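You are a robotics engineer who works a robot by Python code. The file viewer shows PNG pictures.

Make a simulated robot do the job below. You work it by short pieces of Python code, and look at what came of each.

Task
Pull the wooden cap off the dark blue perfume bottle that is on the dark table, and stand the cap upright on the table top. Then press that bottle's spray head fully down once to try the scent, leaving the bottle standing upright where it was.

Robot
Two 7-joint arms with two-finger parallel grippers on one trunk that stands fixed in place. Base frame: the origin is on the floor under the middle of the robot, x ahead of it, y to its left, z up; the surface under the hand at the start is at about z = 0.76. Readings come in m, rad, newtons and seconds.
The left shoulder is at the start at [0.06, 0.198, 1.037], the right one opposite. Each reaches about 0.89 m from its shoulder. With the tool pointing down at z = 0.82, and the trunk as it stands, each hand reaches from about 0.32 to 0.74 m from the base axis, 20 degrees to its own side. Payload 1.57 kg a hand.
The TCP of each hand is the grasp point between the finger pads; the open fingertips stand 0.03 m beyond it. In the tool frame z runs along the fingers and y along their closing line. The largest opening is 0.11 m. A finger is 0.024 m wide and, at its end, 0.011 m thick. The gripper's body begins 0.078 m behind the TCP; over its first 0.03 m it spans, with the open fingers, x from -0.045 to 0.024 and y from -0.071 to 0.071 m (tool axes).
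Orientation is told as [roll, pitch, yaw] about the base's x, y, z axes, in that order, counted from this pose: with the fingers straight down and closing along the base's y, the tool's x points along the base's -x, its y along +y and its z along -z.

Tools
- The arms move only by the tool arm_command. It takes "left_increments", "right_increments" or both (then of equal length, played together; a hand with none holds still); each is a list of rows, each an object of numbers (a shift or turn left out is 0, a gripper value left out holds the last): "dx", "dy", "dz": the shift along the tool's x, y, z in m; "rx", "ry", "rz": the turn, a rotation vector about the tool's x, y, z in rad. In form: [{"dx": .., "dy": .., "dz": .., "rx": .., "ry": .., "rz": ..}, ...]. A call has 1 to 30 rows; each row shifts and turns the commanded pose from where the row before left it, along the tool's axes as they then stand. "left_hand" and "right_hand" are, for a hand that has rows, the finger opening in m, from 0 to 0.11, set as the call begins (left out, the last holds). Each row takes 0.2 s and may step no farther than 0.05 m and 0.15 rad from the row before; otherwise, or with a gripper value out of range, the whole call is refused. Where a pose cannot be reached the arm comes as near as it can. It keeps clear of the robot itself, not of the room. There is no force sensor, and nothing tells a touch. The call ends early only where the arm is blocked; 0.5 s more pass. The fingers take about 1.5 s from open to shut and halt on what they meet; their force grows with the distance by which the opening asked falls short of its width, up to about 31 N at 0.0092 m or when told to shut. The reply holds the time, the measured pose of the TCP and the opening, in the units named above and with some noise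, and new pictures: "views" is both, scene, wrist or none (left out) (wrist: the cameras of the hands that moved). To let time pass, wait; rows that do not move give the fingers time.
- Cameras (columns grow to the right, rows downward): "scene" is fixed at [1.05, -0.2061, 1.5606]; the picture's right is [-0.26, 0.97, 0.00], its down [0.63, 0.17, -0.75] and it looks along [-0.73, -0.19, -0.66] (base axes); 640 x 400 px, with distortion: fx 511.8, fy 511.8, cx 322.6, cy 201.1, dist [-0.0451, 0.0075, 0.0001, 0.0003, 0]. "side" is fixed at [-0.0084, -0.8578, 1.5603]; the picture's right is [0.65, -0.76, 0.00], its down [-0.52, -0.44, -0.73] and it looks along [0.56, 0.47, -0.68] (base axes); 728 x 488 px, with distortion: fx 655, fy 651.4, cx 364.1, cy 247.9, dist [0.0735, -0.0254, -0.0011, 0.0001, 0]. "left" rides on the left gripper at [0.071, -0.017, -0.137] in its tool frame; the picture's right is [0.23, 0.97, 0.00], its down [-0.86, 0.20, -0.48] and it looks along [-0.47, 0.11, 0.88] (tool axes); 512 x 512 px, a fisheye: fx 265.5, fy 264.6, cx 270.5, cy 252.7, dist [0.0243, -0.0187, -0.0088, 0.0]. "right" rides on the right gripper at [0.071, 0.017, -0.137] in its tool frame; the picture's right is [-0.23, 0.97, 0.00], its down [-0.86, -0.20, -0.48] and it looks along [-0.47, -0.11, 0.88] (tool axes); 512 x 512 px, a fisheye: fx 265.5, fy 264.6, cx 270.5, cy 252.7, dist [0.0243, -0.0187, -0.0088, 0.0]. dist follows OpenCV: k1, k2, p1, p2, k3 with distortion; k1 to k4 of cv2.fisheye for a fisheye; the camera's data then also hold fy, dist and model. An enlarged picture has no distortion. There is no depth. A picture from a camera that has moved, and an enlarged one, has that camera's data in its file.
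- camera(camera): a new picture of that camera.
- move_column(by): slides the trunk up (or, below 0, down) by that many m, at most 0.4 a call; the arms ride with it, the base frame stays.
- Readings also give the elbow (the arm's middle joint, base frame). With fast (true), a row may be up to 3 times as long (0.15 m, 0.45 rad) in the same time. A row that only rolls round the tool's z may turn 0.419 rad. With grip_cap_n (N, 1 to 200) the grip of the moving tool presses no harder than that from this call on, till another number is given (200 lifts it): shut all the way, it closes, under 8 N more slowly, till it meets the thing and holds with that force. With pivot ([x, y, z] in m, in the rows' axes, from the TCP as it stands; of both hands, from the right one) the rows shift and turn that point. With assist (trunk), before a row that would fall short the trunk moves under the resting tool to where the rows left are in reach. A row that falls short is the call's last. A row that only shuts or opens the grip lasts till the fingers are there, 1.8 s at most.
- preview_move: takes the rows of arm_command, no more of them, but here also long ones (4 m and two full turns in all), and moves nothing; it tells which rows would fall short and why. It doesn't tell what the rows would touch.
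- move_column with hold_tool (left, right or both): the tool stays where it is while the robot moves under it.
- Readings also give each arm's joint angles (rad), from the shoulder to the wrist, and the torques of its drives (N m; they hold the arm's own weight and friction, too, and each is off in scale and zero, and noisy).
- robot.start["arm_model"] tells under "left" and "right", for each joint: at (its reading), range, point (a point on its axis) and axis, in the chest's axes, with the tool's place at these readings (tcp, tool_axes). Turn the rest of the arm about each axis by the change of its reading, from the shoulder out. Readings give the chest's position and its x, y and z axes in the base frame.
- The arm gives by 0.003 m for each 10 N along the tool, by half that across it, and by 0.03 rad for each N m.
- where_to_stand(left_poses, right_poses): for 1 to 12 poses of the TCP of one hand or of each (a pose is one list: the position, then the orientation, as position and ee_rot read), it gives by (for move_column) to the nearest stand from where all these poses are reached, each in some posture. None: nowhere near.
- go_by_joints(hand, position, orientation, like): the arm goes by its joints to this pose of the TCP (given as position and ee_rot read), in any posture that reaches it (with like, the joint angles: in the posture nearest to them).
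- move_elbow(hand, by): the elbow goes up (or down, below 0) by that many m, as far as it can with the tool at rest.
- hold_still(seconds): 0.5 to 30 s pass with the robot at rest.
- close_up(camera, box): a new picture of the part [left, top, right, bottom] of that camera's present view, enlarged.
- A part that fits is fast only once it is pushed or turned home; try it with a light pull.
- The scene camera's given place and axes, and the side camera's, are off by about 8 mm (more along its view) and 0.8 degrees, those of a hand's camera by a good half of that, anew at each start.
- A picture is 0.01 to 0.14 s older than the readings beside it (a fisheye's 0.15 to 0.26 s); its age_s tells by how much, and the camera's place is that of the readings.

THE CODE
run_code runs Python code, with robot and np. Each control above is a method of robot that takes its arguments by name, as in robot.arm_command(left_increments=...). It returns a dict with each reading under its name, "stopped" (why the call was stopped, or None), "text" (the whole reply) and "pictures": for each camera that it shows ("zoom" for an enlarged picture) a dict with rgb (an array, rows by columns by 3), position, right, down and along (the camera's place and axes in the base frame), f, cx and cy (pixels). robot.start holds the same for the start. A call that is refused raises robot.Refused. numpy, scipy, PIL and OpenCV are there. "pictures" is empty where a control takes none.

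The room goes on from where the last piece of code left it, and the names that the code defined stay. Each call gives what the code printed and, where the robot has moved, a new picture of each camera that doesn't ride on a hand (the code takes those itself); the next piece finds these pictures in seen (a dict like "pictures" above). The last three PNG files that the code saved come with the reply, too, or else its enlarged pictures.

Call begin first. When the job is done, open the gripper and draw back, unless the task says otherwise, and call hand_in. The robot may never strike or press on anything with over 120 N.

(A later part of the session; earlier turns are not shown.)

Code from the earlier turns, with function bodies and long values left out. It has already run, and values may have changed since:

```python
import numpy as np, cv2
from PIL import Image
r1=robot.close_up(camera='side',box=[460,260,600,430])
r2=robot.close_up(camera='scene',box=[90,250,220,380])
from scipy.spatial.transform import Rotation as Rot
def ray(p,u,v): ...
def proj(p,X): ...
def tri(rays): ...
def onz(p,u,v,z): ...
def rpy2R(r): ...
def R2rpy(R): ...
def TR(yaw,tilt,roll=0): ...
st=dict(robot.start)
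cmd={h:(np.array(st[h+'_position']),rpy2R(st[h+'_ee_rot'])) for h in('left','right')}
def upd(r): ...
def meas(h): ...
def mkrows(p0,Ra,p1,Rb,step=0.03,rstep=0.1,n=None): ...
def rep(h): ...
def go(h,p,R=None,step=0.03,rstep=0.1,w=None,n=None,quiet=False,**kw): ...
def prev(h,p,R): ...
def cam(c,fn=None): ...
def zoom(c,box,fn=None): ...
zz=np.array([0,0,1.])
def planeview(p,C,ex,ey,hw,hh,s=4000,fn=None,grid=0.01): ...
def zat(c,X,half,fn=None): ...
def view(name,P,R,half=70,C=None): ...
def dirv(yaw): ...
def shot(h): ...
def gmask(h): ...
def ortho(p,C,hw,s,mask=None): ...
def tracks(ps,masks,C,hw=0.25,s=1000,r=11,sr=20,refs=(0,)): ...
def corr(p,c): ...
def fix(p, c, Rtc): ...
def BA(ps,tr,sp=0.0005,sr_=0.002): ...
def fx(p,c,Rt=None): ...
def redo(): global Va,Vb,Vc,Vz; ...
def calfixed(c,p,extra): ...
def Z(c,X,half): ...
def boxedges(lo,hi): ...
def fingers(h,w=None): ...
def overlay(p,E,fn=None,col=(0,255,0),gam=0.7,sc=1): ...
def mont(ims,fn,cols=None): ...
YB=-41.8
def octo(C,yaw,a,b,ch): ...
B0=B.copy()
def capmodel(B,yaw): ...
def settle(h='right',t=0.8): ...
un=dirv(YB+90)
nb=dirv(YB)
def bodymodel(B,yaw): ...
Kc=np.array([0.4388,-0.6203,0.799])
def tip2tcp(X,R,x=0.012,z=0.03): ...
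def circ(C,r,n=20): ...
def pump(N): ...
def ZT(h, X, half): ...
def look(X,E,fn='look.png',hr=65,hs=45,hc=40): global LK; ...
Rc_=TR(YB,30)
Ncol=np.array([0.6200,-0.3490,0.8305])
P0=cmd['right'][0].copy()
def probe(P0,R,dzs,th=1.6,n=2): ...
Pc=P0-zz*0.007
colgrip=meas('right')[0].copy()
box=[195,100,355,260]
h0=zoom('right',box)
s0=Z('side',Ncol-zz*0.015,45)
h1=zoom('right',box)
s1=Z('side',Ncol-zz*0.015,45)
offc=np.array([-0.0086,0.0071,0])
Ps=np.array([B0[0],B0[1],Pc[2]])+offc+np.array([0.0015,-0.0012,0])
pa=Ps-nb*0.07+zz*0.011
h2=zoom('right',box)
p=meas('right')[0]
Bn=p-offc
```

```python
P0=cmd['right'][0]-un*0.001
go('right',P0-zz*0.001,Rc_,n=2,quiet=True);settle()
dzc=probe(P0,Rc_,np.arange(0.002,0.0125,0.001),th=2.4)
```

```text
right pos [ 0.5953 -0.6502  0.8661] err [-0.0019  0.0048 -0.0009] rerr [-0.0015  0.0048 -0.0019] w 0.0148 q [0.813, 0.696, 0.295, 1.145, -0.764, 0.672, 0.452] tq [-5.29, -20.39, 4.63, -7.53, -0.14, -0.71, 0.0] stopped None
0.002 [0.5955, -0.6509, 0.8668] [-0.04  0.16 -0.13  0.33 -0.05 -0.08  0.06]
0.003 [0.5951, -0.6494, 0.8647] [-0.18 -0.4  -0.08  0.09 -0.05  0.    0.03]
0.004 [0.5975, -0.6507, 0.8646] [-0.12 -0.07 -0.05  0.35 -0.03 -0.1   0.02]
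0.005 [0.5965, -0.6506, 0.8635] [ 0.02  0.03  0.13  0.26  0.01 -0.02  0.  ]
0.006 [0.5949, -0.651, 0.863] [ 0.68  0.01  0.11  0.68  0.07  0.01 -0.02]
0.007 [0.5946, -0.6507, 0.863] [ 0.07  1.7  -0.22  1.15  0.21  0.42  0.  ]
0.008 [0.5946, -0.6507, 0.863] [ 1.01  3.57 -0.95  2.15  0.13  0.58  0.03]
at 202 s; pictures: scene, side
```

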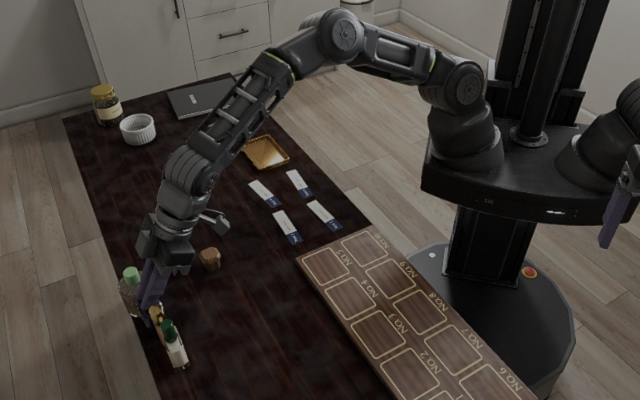

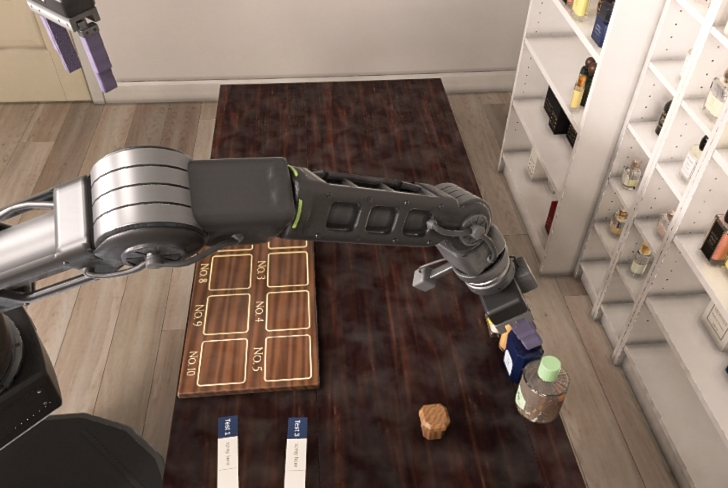

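```python
Pd=P0-zz*0.0058
go('right',Pd,Rc_,n=2,quiet=True)
go('right',Pd,Rc_,n=7,w=0.024,quiet=True);settle()
go('right',Pd+zz*0.032,Rc_,step=0.004,quiet=True);settle()
N0=np.array([0.6038,-0.6580,0.8310])
Vg=ZT('right',N0+zz*0.012,50)
print('head',onz(Vg,*proj(Vg,N0+zz*0.0205)[0],0.8515))
overlay(Vg,pump(N0)+fingers('right'),'g.png',sc=1.6)
go('right',cmd['right'][0],Rc_,n=7,w=0.0,grip_cap_n=200,quiet=True)
go('right',Pd+zz*0.027+nb*0.005,Rc_,step=0.002,quiet=True);settle()
look(N0+zz*0.012,pump(N0)+fingers('right'),hr=50,hs=42,hc=34)
```

```text
right pos [ 0.5964 -0.6504  0.8636] err [-0.0008  0.0046  0.0014] rerr [-0.0009  0.0029  0.    ] w 0.0235 q [0.813, 0.7, 0.29, 1.152, -0.764, 0.661, 0.454] tq [-4.95, -19.02, 4.38, -6.7, -0.04, -0.51, 0.0] stopped None
right pos [ 0.5959 -0.6501  0.8944] err [-0.0013  0.0049  0.0002] rerr [-0.0009  0.0029  0.    ] w 0.0235 q [0.808, 0.66, 0.307, 1.129, -0.735, 0.724, 0.421] tq [-4.97, -18.91, 4.4, -6.82, -0.07, -0.51, 0.0] stopped None
head [ 0.6038 -0.658   0.8515]
right pos [ 0.5989 -0.6535  0.8911] err [-0.002   0.0048  0.0019] rerr [0.0005 0.0057 0.0006] w 0.0 q [0.805, 0.684, 0.305, 1.098, -0.733, 0.73, 0.412] tq [-4.97, -19.16, 4.23, -6.81, -0.06, -0.51, 0.0] stopped None
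at 212 s; pictures: scene, side, g.png, w_look.png, look.png
```

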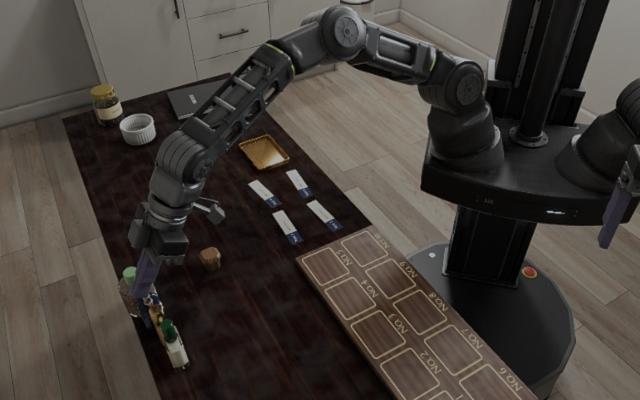

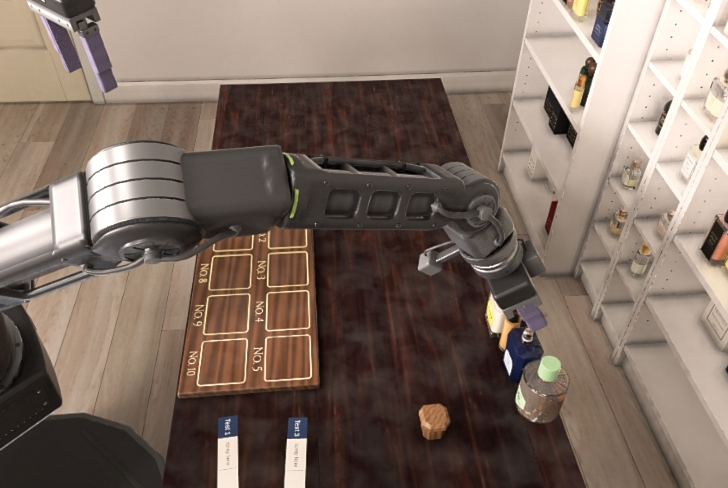

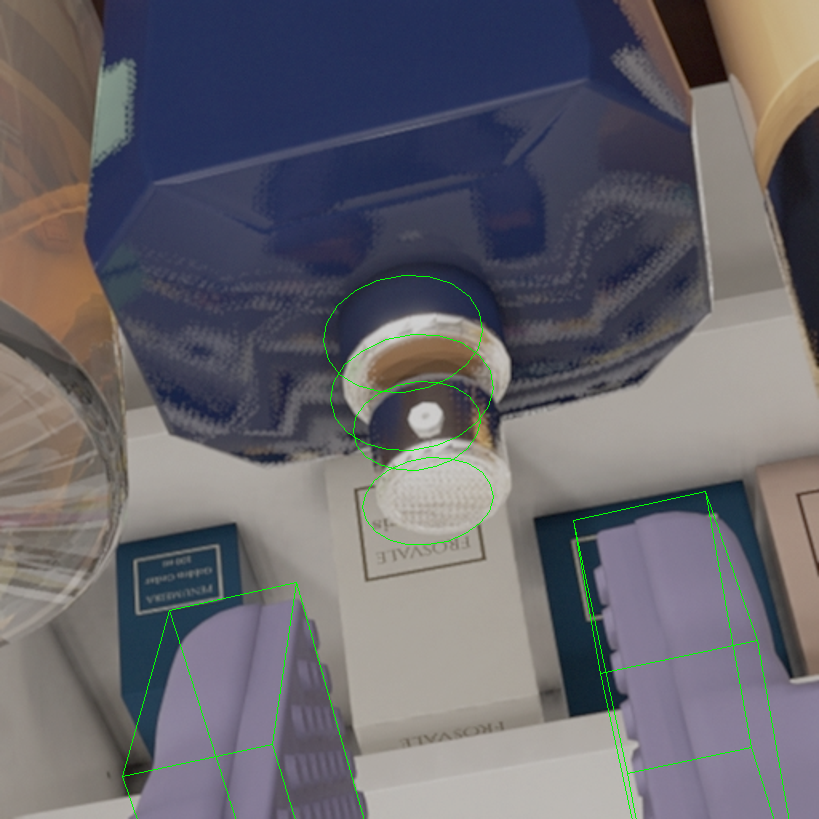

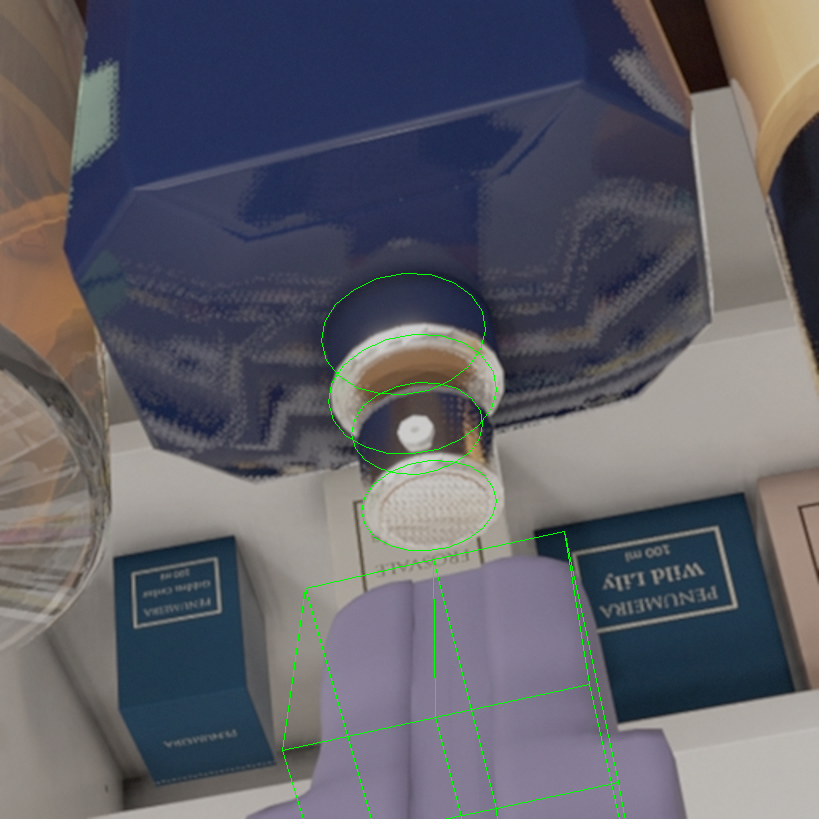

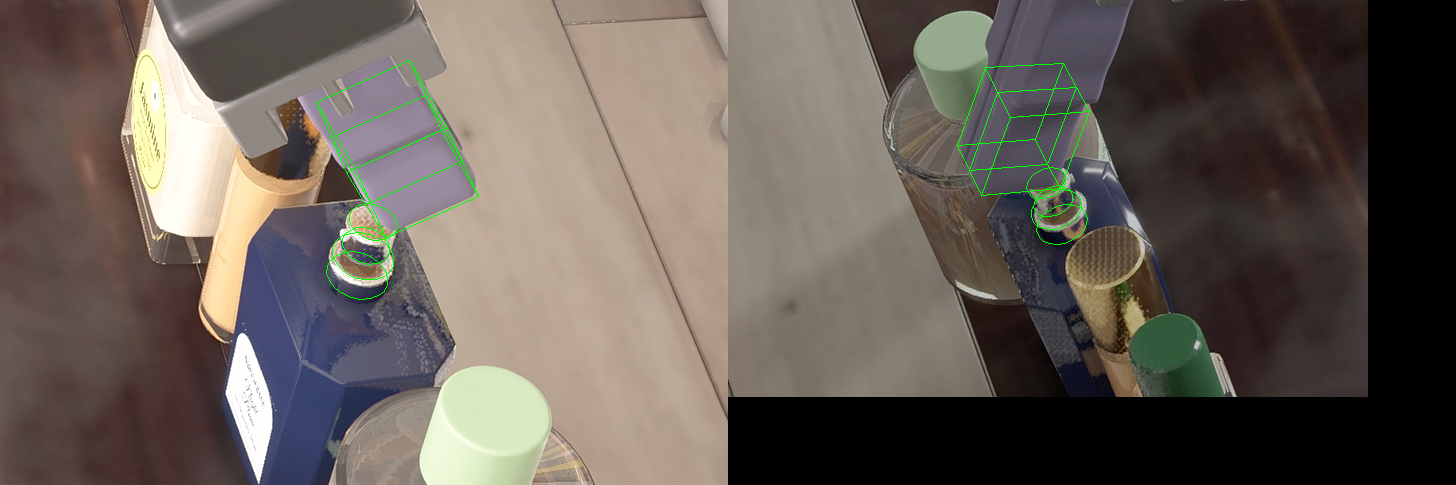

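```python
Pp=cmd['right'][0]+nb*0.0007
go('right',Pp-zz*0.004,Rc_,n=4,quiet=True);settle()
t0=np.array(st['right_joint torques']);z0=st['right_position'][2]
def snap():
    a=ZT('right',N0+zz*0.012,43);b=Z('side',N0+zz*0.005,41)
    N=N0.copy()
    return a,b
sn=[snap()]
go('right',Pp-zz*0.015,Rc_,n=5,quiet=True);settle(t=0.5)
print(np.array(st['right_joint torques'])-t0,st['right_position'][2]-z0)
sn.append(snap())
mont([overlay(a,[],sc=1.4) for a,b in sn],'g.png');mont([overlay(b,[]) for a,b in sn],'s.png')
```

```text
right pos [ 0.5998 -0.654   0.8862] err [-0.0016  0.0048  0.001 ] rerr [-0.0022  0.0041  0.0001] w 0.0 q [0.805, 0.695, 0.304, 1.091, -0.733, 0.724, 0.41] tq [-4.95, -19.07, 4.4, -6.91, -0.06, -0.51, 0.0] stopped None
right pos [ 0.6    -0.6553  0.8822] err [-0.0014  0.0035  0.008 ] rerr [-0.0068  0.0002 -0.0025] w 0.0 q [0.803, 0.7, 0.293, 1.1, -0.74, 0.703, 0.421] tq [-3.43, -11.55, 2.73, -2.56, 0.38, 0.45, 0.0] stopped None
[ 1.52  7.52 -1.67  4.35  0.44  0.96  0.  ] -0.0040000000000000036
at 216 s; pictures: scene, side, g.png, s.png
```

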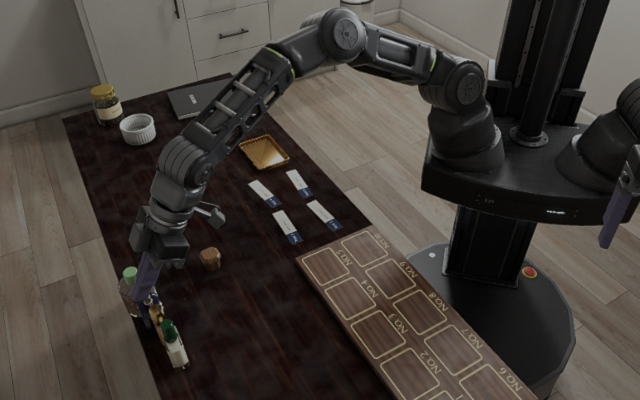

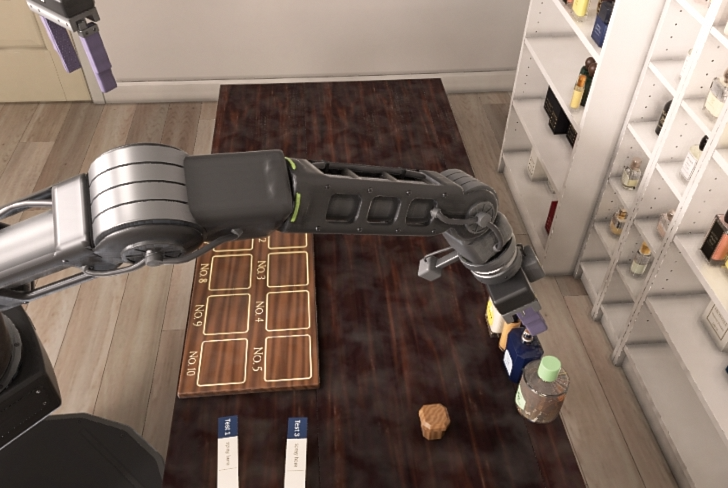

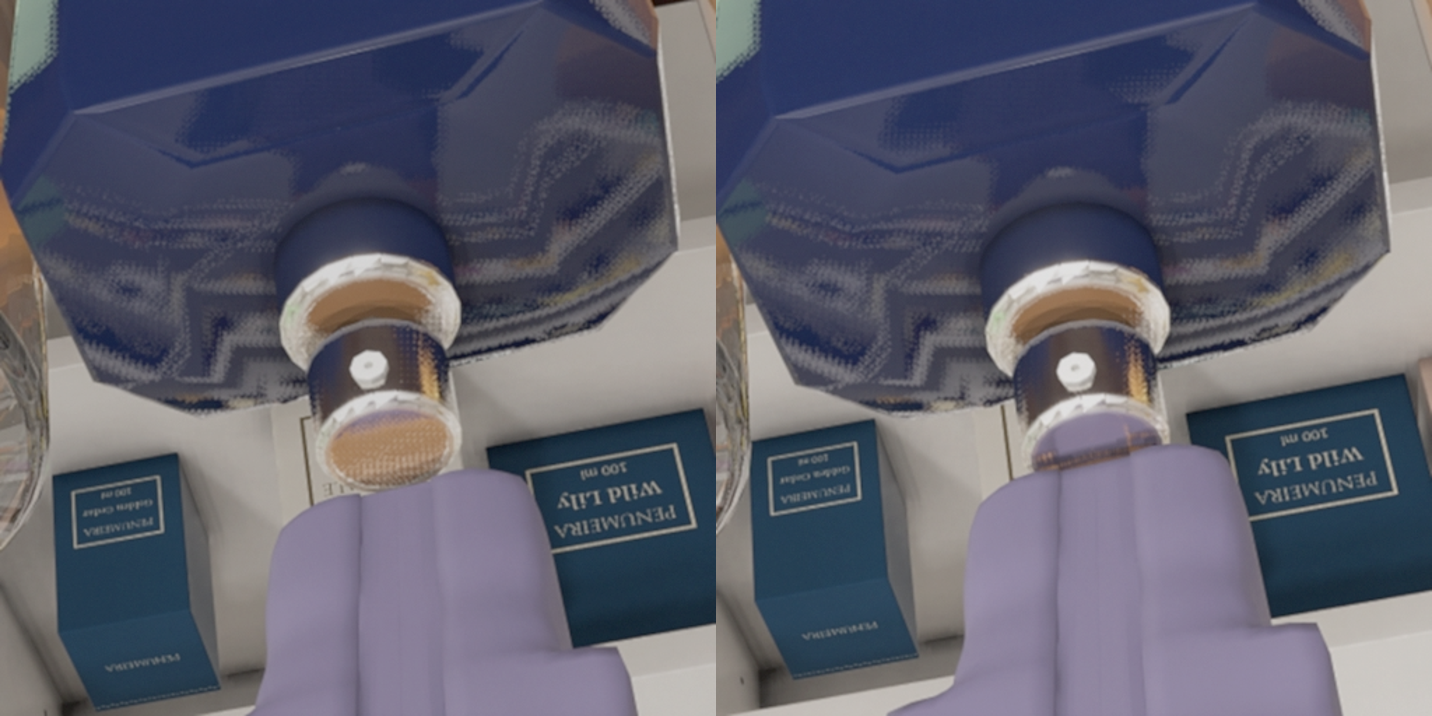

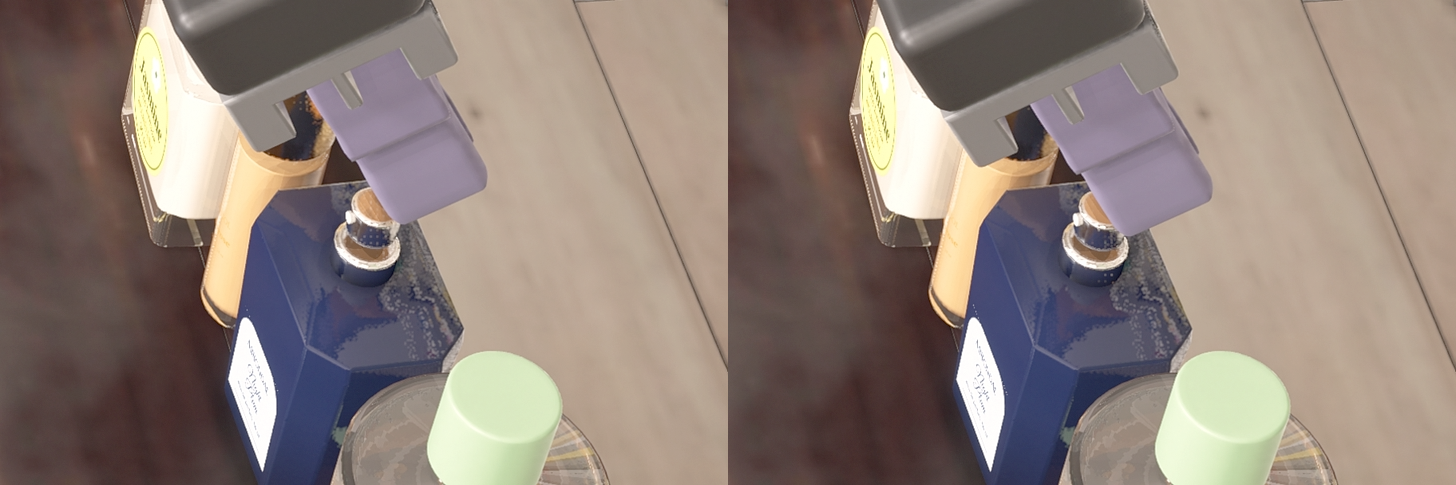

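```python
def more(dz,dn=-0.0003):
    go('right',cmd['right'][0]-zz*dz+nb*dn,Rc_,n=3,quiet=True);settle(t=0.5)
    print('dtq',np.array(st['right_joint torques'])-t0,'dz',st['right_position'][2]-z0)
    sn.append(snap())
more(0.003);more(0.003)
mont([overlay(a,[],sc=1.4) for a,b in sn[-2:]],'g.png');mont([overlay(b,[]) for a,b in sn[-2:]],'s.png')
```

```text
right pos [ 0.6002 -0.6543  0.8813] err [-0.001   0.0043  0.0101] rerr [-0.0082 -0.0053  0.001 ] w 0.0 q [0.826, 0.702, 0.333, 1.103, -0.777, 0.707, 0.438] tq [-2.8, -9.62, 2.09, -1.43, 0.45, 0.8, 0.0] stopped None
dtq [ 2.15  9.45 -2.31  5.48  0.51  1.31  0.  ] dz -0.0049000000000000155
right pos [ 0.5985 -0.6546  0.881 ] err [-0.0025  0.0038  0.0128] rerr [-0.0095 -0.0055  0.0015] w 0.0 q [0.826, 0.703, 0.332, 1.107, -0.778, 0.703, 0.442] tq [-2.23, -7.72, 1.7, -0.4, 0.54, 1.05, 0.01] stopped None
dtq [ 2.72 11.35 -2.7   6.51  0.6   1.56  0.01] dz -0.005199999999999982
at 218 s; pictures: scene, side, g.png, s.png
```

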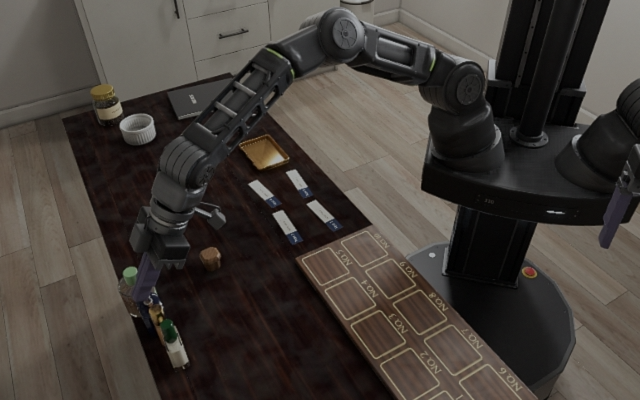

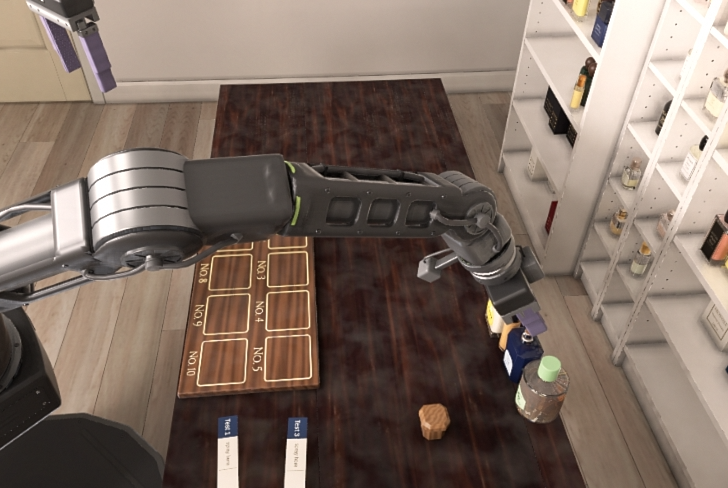

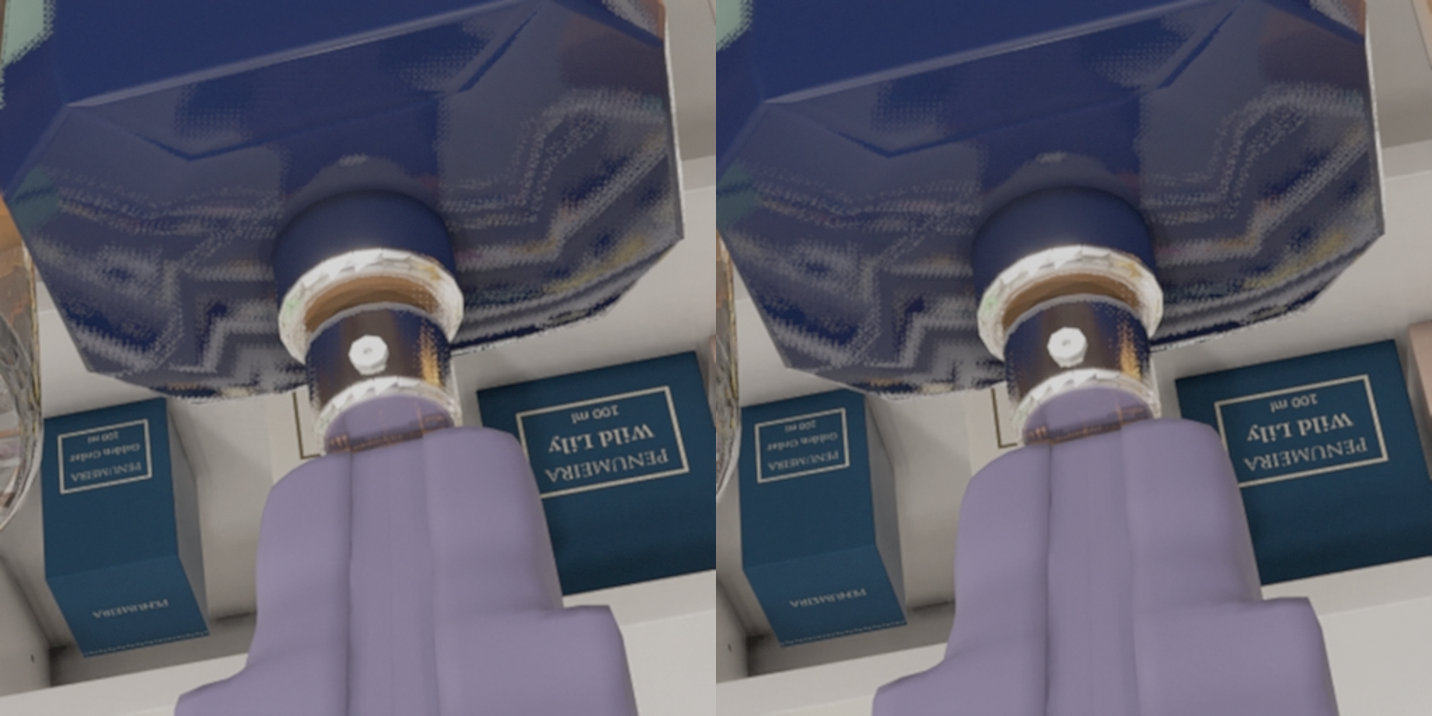

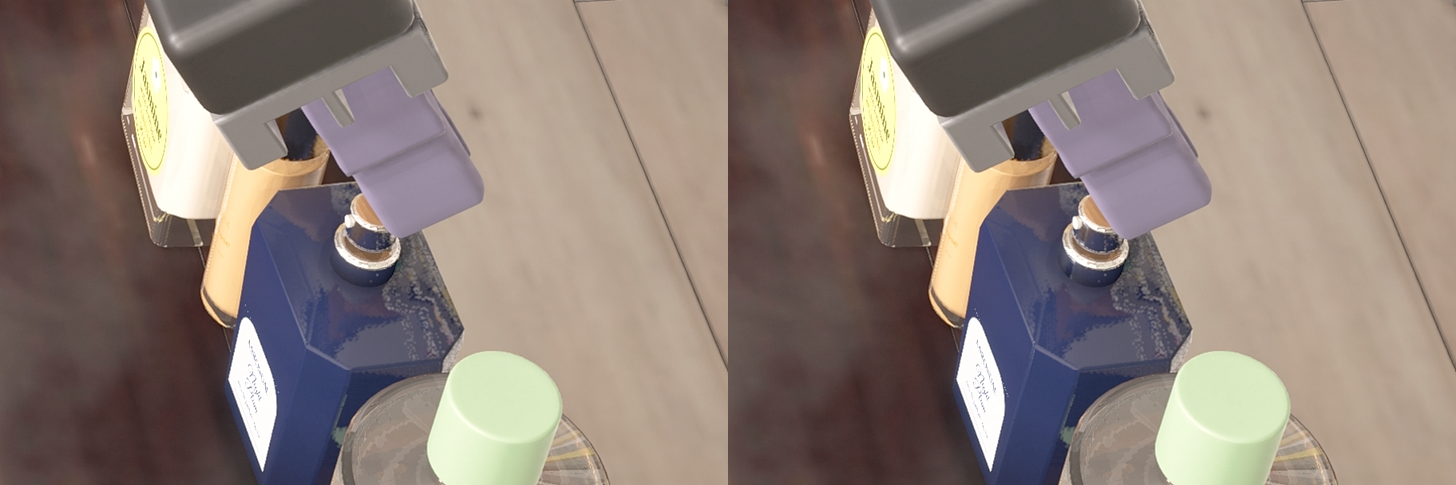

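```python
def jac(h,q):
    m=robot.start['arm_model'][h];R=np.eye(3);t=np.zeros(3);ax=[];pt=[]
    for i in range(7):
        a=R@np.array(m['axis'][i]);p=R@np.array(m['point'][i])+t;ax.append(a);pt.append(p)
        Ri=Rot.from_rotvec(a*(q[i]-m['at'][i])).as_matrix();R=Ri@R;t=Ri@(t-p)+p
    tcp=R@np.array(m['tcp'])+t;Rt=R@np.array(m['tool_axes']).T
    tip=tcp+Rt@np.array([0.012,0,0.03])
    return np.array([np.cross(a,tip-p) for a,p in zip(ax,pt)]),tcp+np.array(st['chest position'])
def force():
    J,tcp=jac('right',st['right_joint angles']);dt=np.array(st['right_joint torques'])-t0
    w=1/np.array([.3,.4,.3,.3,.08,.08,.05])
    F=np.linalg.lstsq(J*w[:,None],dt*w,rcond=None)[0]
    return np.array([F@nb,F@un,F[2]])
print(force())
def pv(a,fn=None): return planeview(a,N0+zz*0.01-nb*0.006,-un,zz,0.012,0.018,s=14000,grid=0.002)
mont([pv(a) for a,b in sn],'pv.png')
mont([Image.fromarray(b['rgb'][170:310,310:430]).resize((360,420),Image.BICUBIC) for a,b in sn],'sv.png')
```

```text
[  1.5336   0.6198 -17.0377]
at 218 s; pictures: pv.png, sv.png
```

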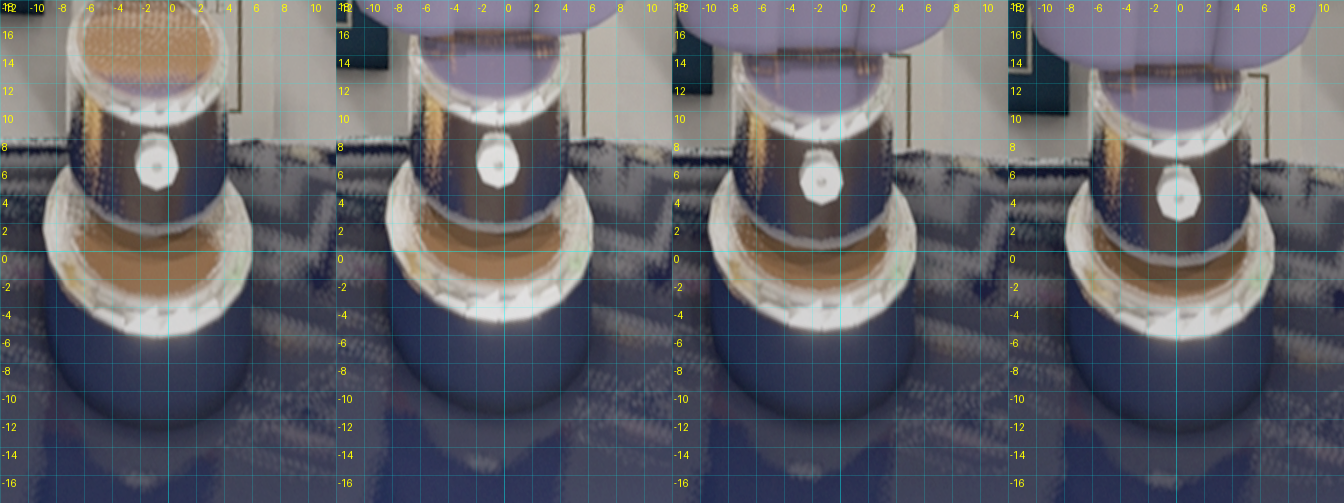

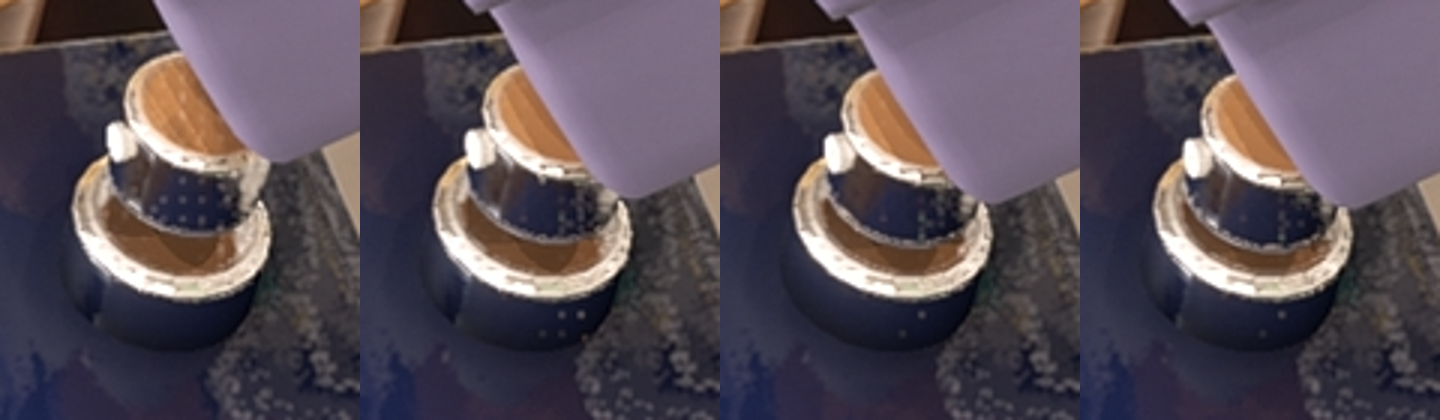

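```python
for i in range(3):
    F=force()
    dn=-0.0005 if F[0]>0.8 else (-0.0002 if F[0]>-0.5 else 0.0001)
    more(0.003,dn);F=force();print('F',F)
    if abs(F[0])>0.16*abs(F[2]) or abs(F[1])>0.2*abs(F[2]):break
mont([pv(a) for a,b in sn[-4:]],'pv.png')
mont([Image.fromarray(b['rgb'][170:310,310:430]).resize((360,420),Image.BICUBIC) for a,b in sn[-4:]],'sv.png')
```

```text
right pos [ 0.5989 -0.6542  0.8793] err [-0.0017  0.0039  0.0141] rerr [-0.0135 -0.0086 -0.002 ] w 0.0 q [0.824, 0.7, 0.325, 1.115, -0.784, 0.691, 0.45] tq [-2.1, -4.52, 1.27, 1.76, 0.9, 1.66, 0.01] stopped None
dtq [ 2.85 14.55 -3.13  8.67  0.96  2.17  0.01] dz -0.006900000000000017
F [  0.6024   1.4254 -21.2246]
right pos [ 0.5998 -0.6544  0.8787] err [-0.0007  0.0035  0.0165] rerr [-0.0161 -0.0116 -0.002 ] w 0.0 q [0.824, 0.702, 0.323, 1.117, -0.785, 0.686, 0.452] tq [-1.66, -2.53, 0.87, 2.89, 0.99, 1.87, 0.03] stopped None
dtq [ 3.29 16.54 -3.53  9.8   1.05  2.38  0.03] dz -0.007499999999999951
F [  1.1829   1.6126 -24.2972]
right pos [ 0.5997 -0.6543  0.8782] err [-0.0004  0.0033  0.019 ] rerr [-0.0175 -0.017  -0.0005] w 0.0 q [0.824, 0.7, 0.321, 1.124, -0.787, 0.677, 0.454] tq [-0.66, -0.63, 0.02, 4.08, 1.07, 2.44, -0.01] stopped None
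dtq [ 4.29 18.44 -4.38 10.99  1.13  2.95 -0.01] dz -0.008000000000000007
F [  0.4115   1.0405 -27.0162]
at 222 s; pictures: scene, side, pv.png, sv.png
```

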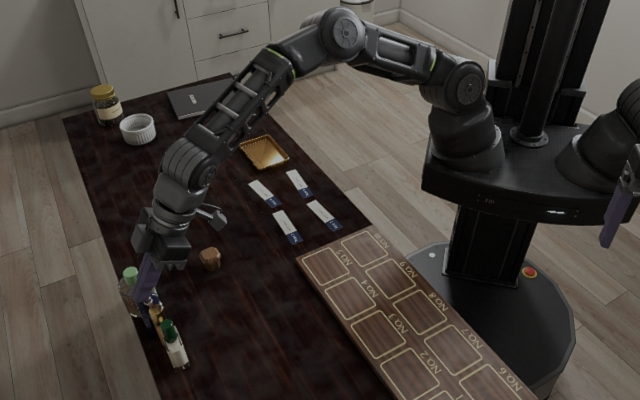

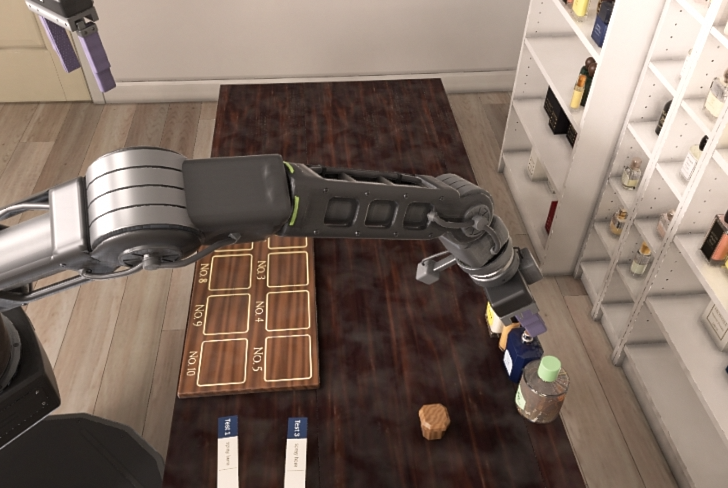

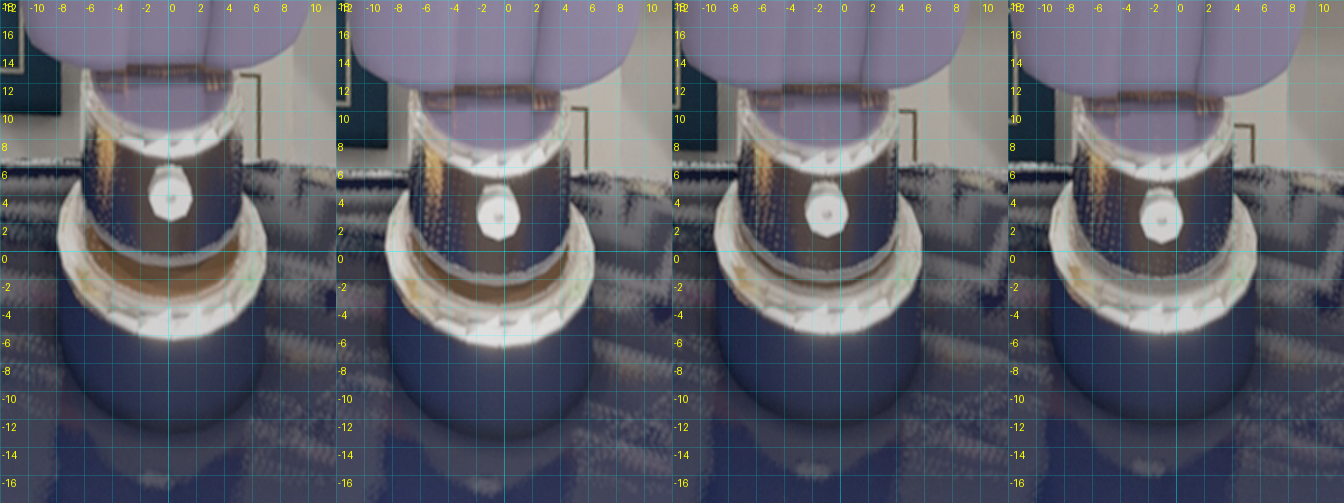

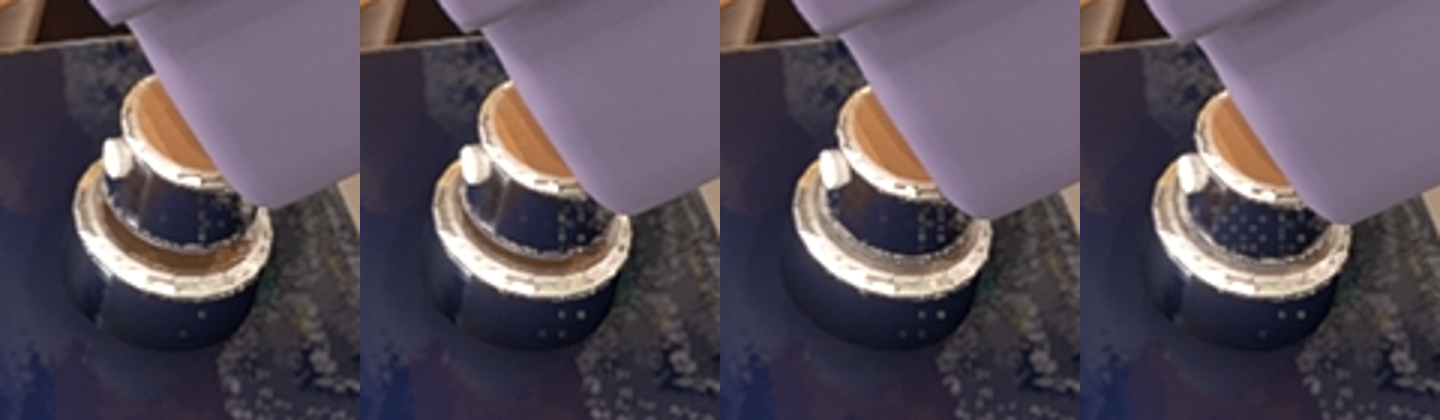

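```python
for i in range(2):
    more(0.0025,-0.0003);F=force();print('F',F)
    if abs(F[0])>0.16*abs(F[2]) or abs(F[1])>0.2*abs(F[2]):break
mont([pv(a) for a,b in sn[-4:]],'pv.png')
mont([Image.fromarray(b['rgb'][170:310,310:430]).resize((360,420),Image.BICUBIC) for a,b in sn[-4:]],'sv.png')
# nozzle shift in the fixed side camera
g=lambda b:cv2.resize(cv2.cvtColor(b['rgb'][195:250,330:375],cv2.COLOR_RGB2GRAY),None,fx=8,fy=8,interpolation=cv2.INTER_CUBIC)
T=g(sn[4][1])[170:300,90:200]
for a,b in sn: print(cv2.minMaxLoc(cv2.matchTemplate(g(b),T,cv2.TM_CCOEFF_NORMED))[1::2])
```

```text
right pos [ 0.5997 -0.6532  0.8798] err [-0.0002  0.0042  0.0231] rerr [-0.0188 -0.0173  0.002 ] w 0.0 q [0.824, 0.698, 0.319, 1.127, -0.789, 0.67, 0.457] tq [0.02, 2.55, -0.71, 5.77, 1.19, 2.88, 0.02] stopped None
dtq [ 4.97 21.62 -5.11 12.68  1.25  3.39  0.02] dz -0.006399999999999961
F [  1.048    1.1616 -31.6605]
right pos [ 0.5997 -0.6532  0.8798] err [0.0001 0.004  0.0256] rerr [-0.0228 -0.0204  0.0015] w 0.0 q [0.824, 0.698, 0.318, 1.129, -0.791, 0.665, 0.459] tq [0.54, 5.31, -1.37, 7.13, 1.36, 3.18, 0.03] stopped None
dtq [ 5.49 24.38 -5.77 14.04  1.42  3.69  0.03] dz -0.006399999999999961
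F [  1.864    1.4574 -35.7785]
(0.8883039355278015, (109, 109))
(0.9039313197135925, (104, 128))
(0.9306270480155945, (101, 141))
(0.9582568407058716, (98, 153))
(0.9999997615814209, (90, 170))
(0.966163158416748, (87, 181))
(0.9490481019020081, (82, 193))
(0.9523119330406189, (82, 192))
(0.9501814842224121, (83, 191))
at 225 s; pictures: scene, side, pv.png, sv.png
```

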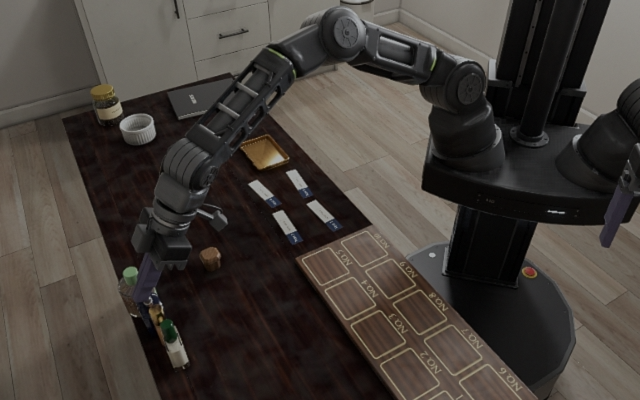

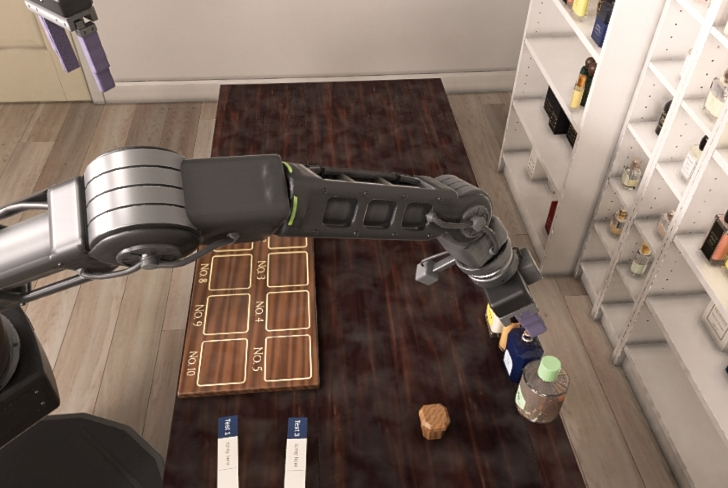

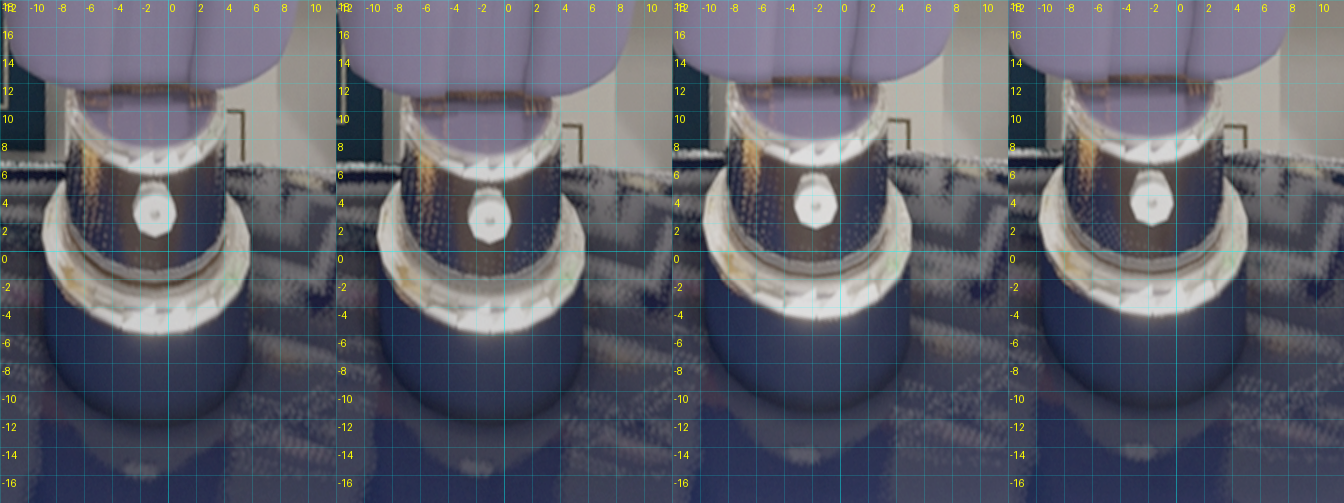

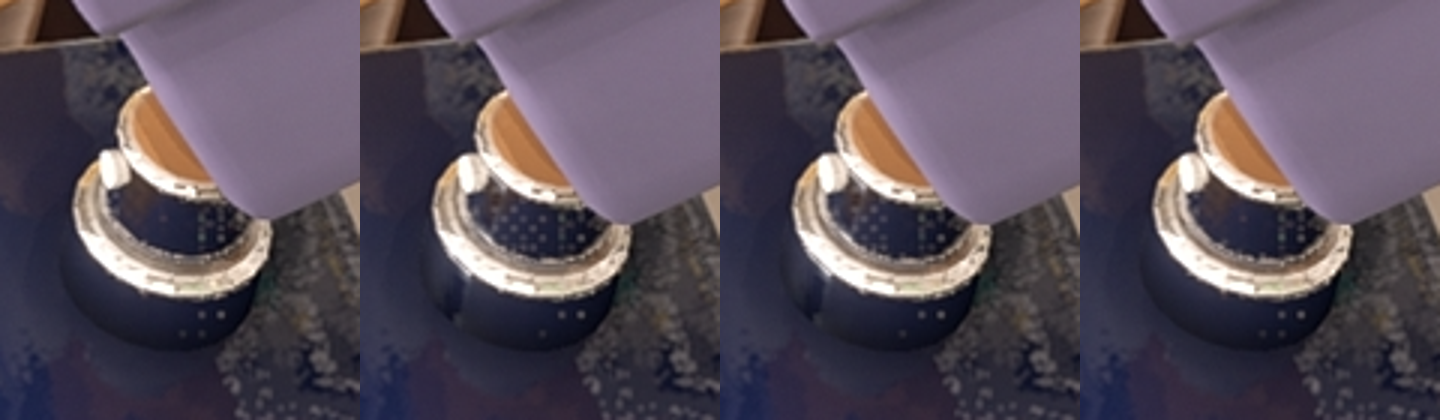

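```python
go('right',Pp-zz*0.015,Rc_,n=8,quiet=True);print(force())
go('right',Pp,Rc_,n=6,quiet=True);settle(t=0.5)
sn.append(snap())
print(cv2.minMaxLoc(cv2.matchTemplate(g(sn[-1][1]),T,cv2.TM_CCOEFF_NORMED))[1::2])
go('right',Pp+zz*0.04-nb*0.02,Rc_,step=0.01,quiet=True)
go('right',Pp+zz*0.07-nb*0.14,Rc_,step=0.02,w=0.11,quiet=True)
fin_w=cam('right')
go('right',[0.25,-0.56,1.05],TR(-10,5),step=0.03,quiet=True);settle(t=2)
e1=zoom('side',[460,260,600,430]);e2=zoom('scene',[90,250,220,380])
mont([overlay(r1['pictures']['zoom'],[],gam=1),overlay(e1,[],gam=1),overlay(r2['pictures']['zoom'],[]),overlay(e2,[])],'cmp.png',2)
mont([overlay(Z('side',Kc-zz*0.02,42),capmodel(Kc,YB)),overlay(Z('scene',Kc-zz*0.02,34),[])],'cap.png')
```

```text
[  1.8094  -0.394  -11.4534]
right pos [ 0.5999 -0.6546  0.8904] err [-0.0015  0.0042  0.0012] rerr [-0.0002  0.0037  0.0001] w 0.0 q [0.817, 0.693, 0.332, 1.086, -0.752, 0.742, 0.415] tq [-4.98, -19.1, 4.24, -6.62, -0.07, -0.54, 0.02] stopped None
(0.8986780047416687, (111, 104))
right pos [ 0.2489 -0.5547  1.0524] err [-0.0011  0.0053  0.0024] rerr [0.0014 0.0021 0.0006] w 0.1097 q [1.077, -0.241, 0.087, 1.752, -0.11, 1.278, -0.813] tq [-1.13, -9.04, 2.11, -7.22, 0.18, -0.02, 0.01] stopped None
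at 236 s; pictures: scene, side, cmp.png, cap.png
```

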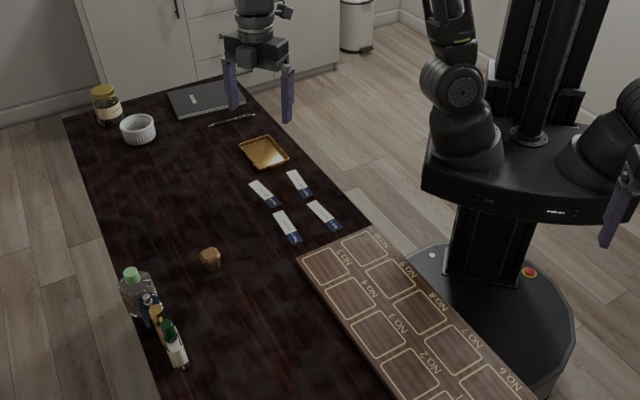

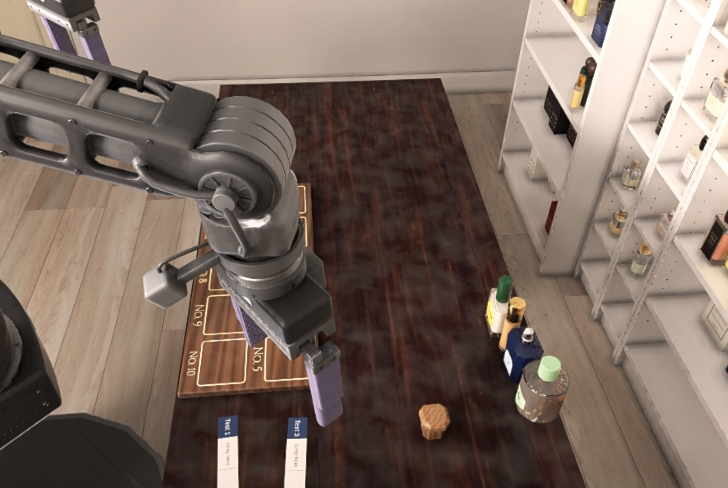

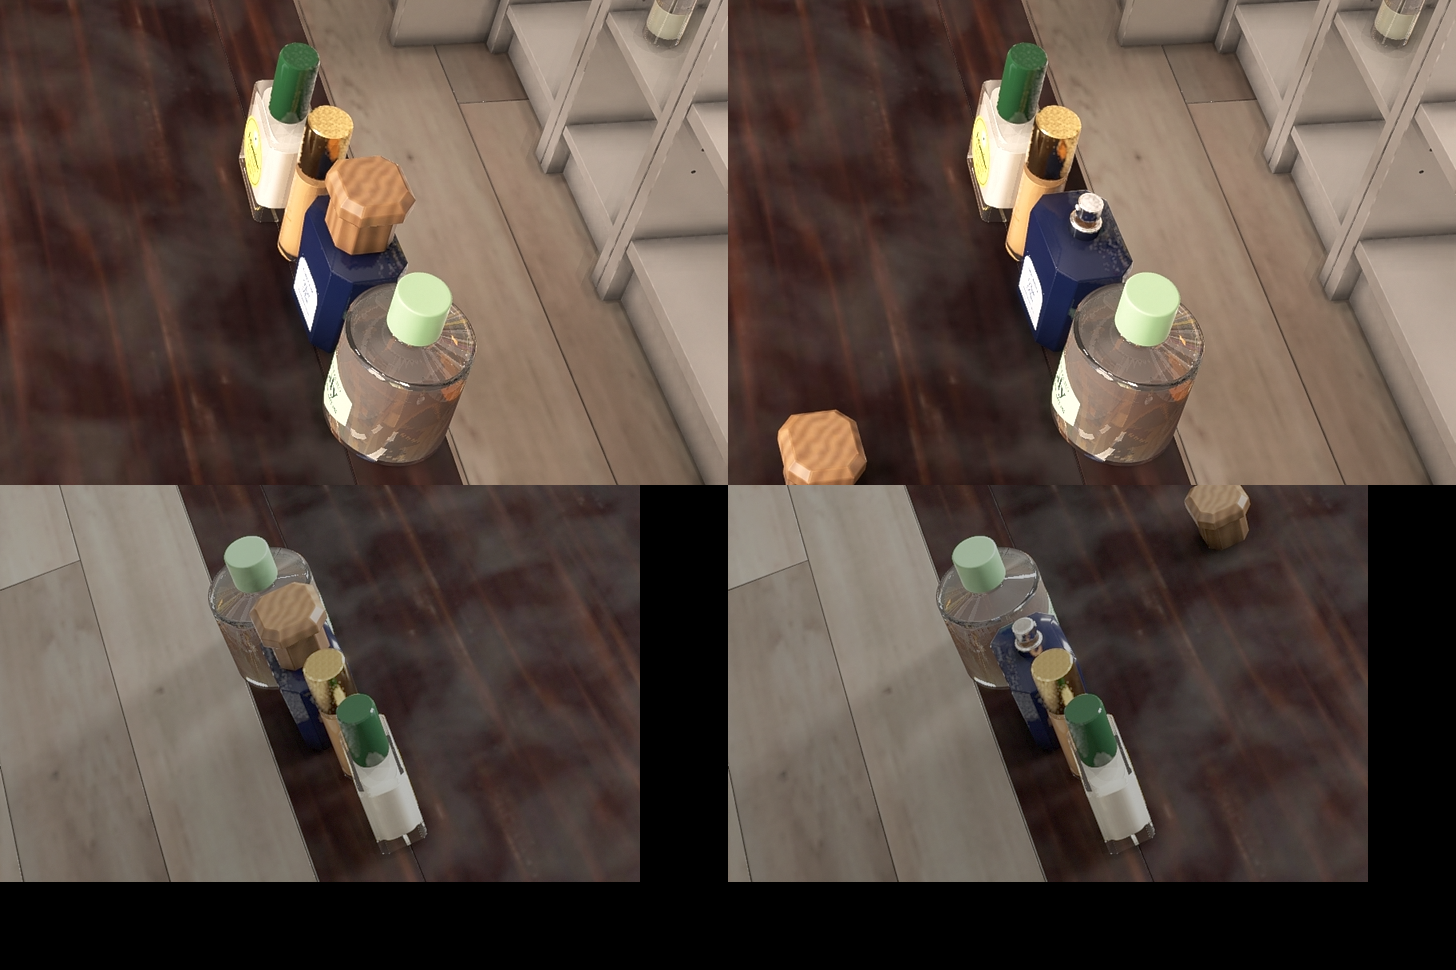

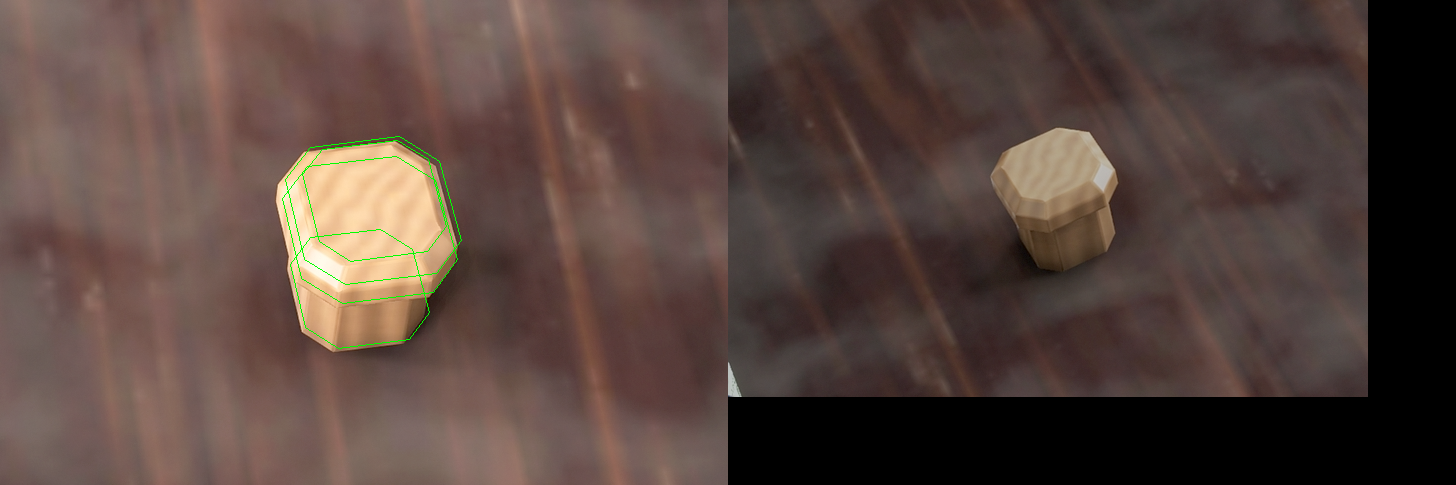

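Request:
hand_in()

```text
Handed in.
```

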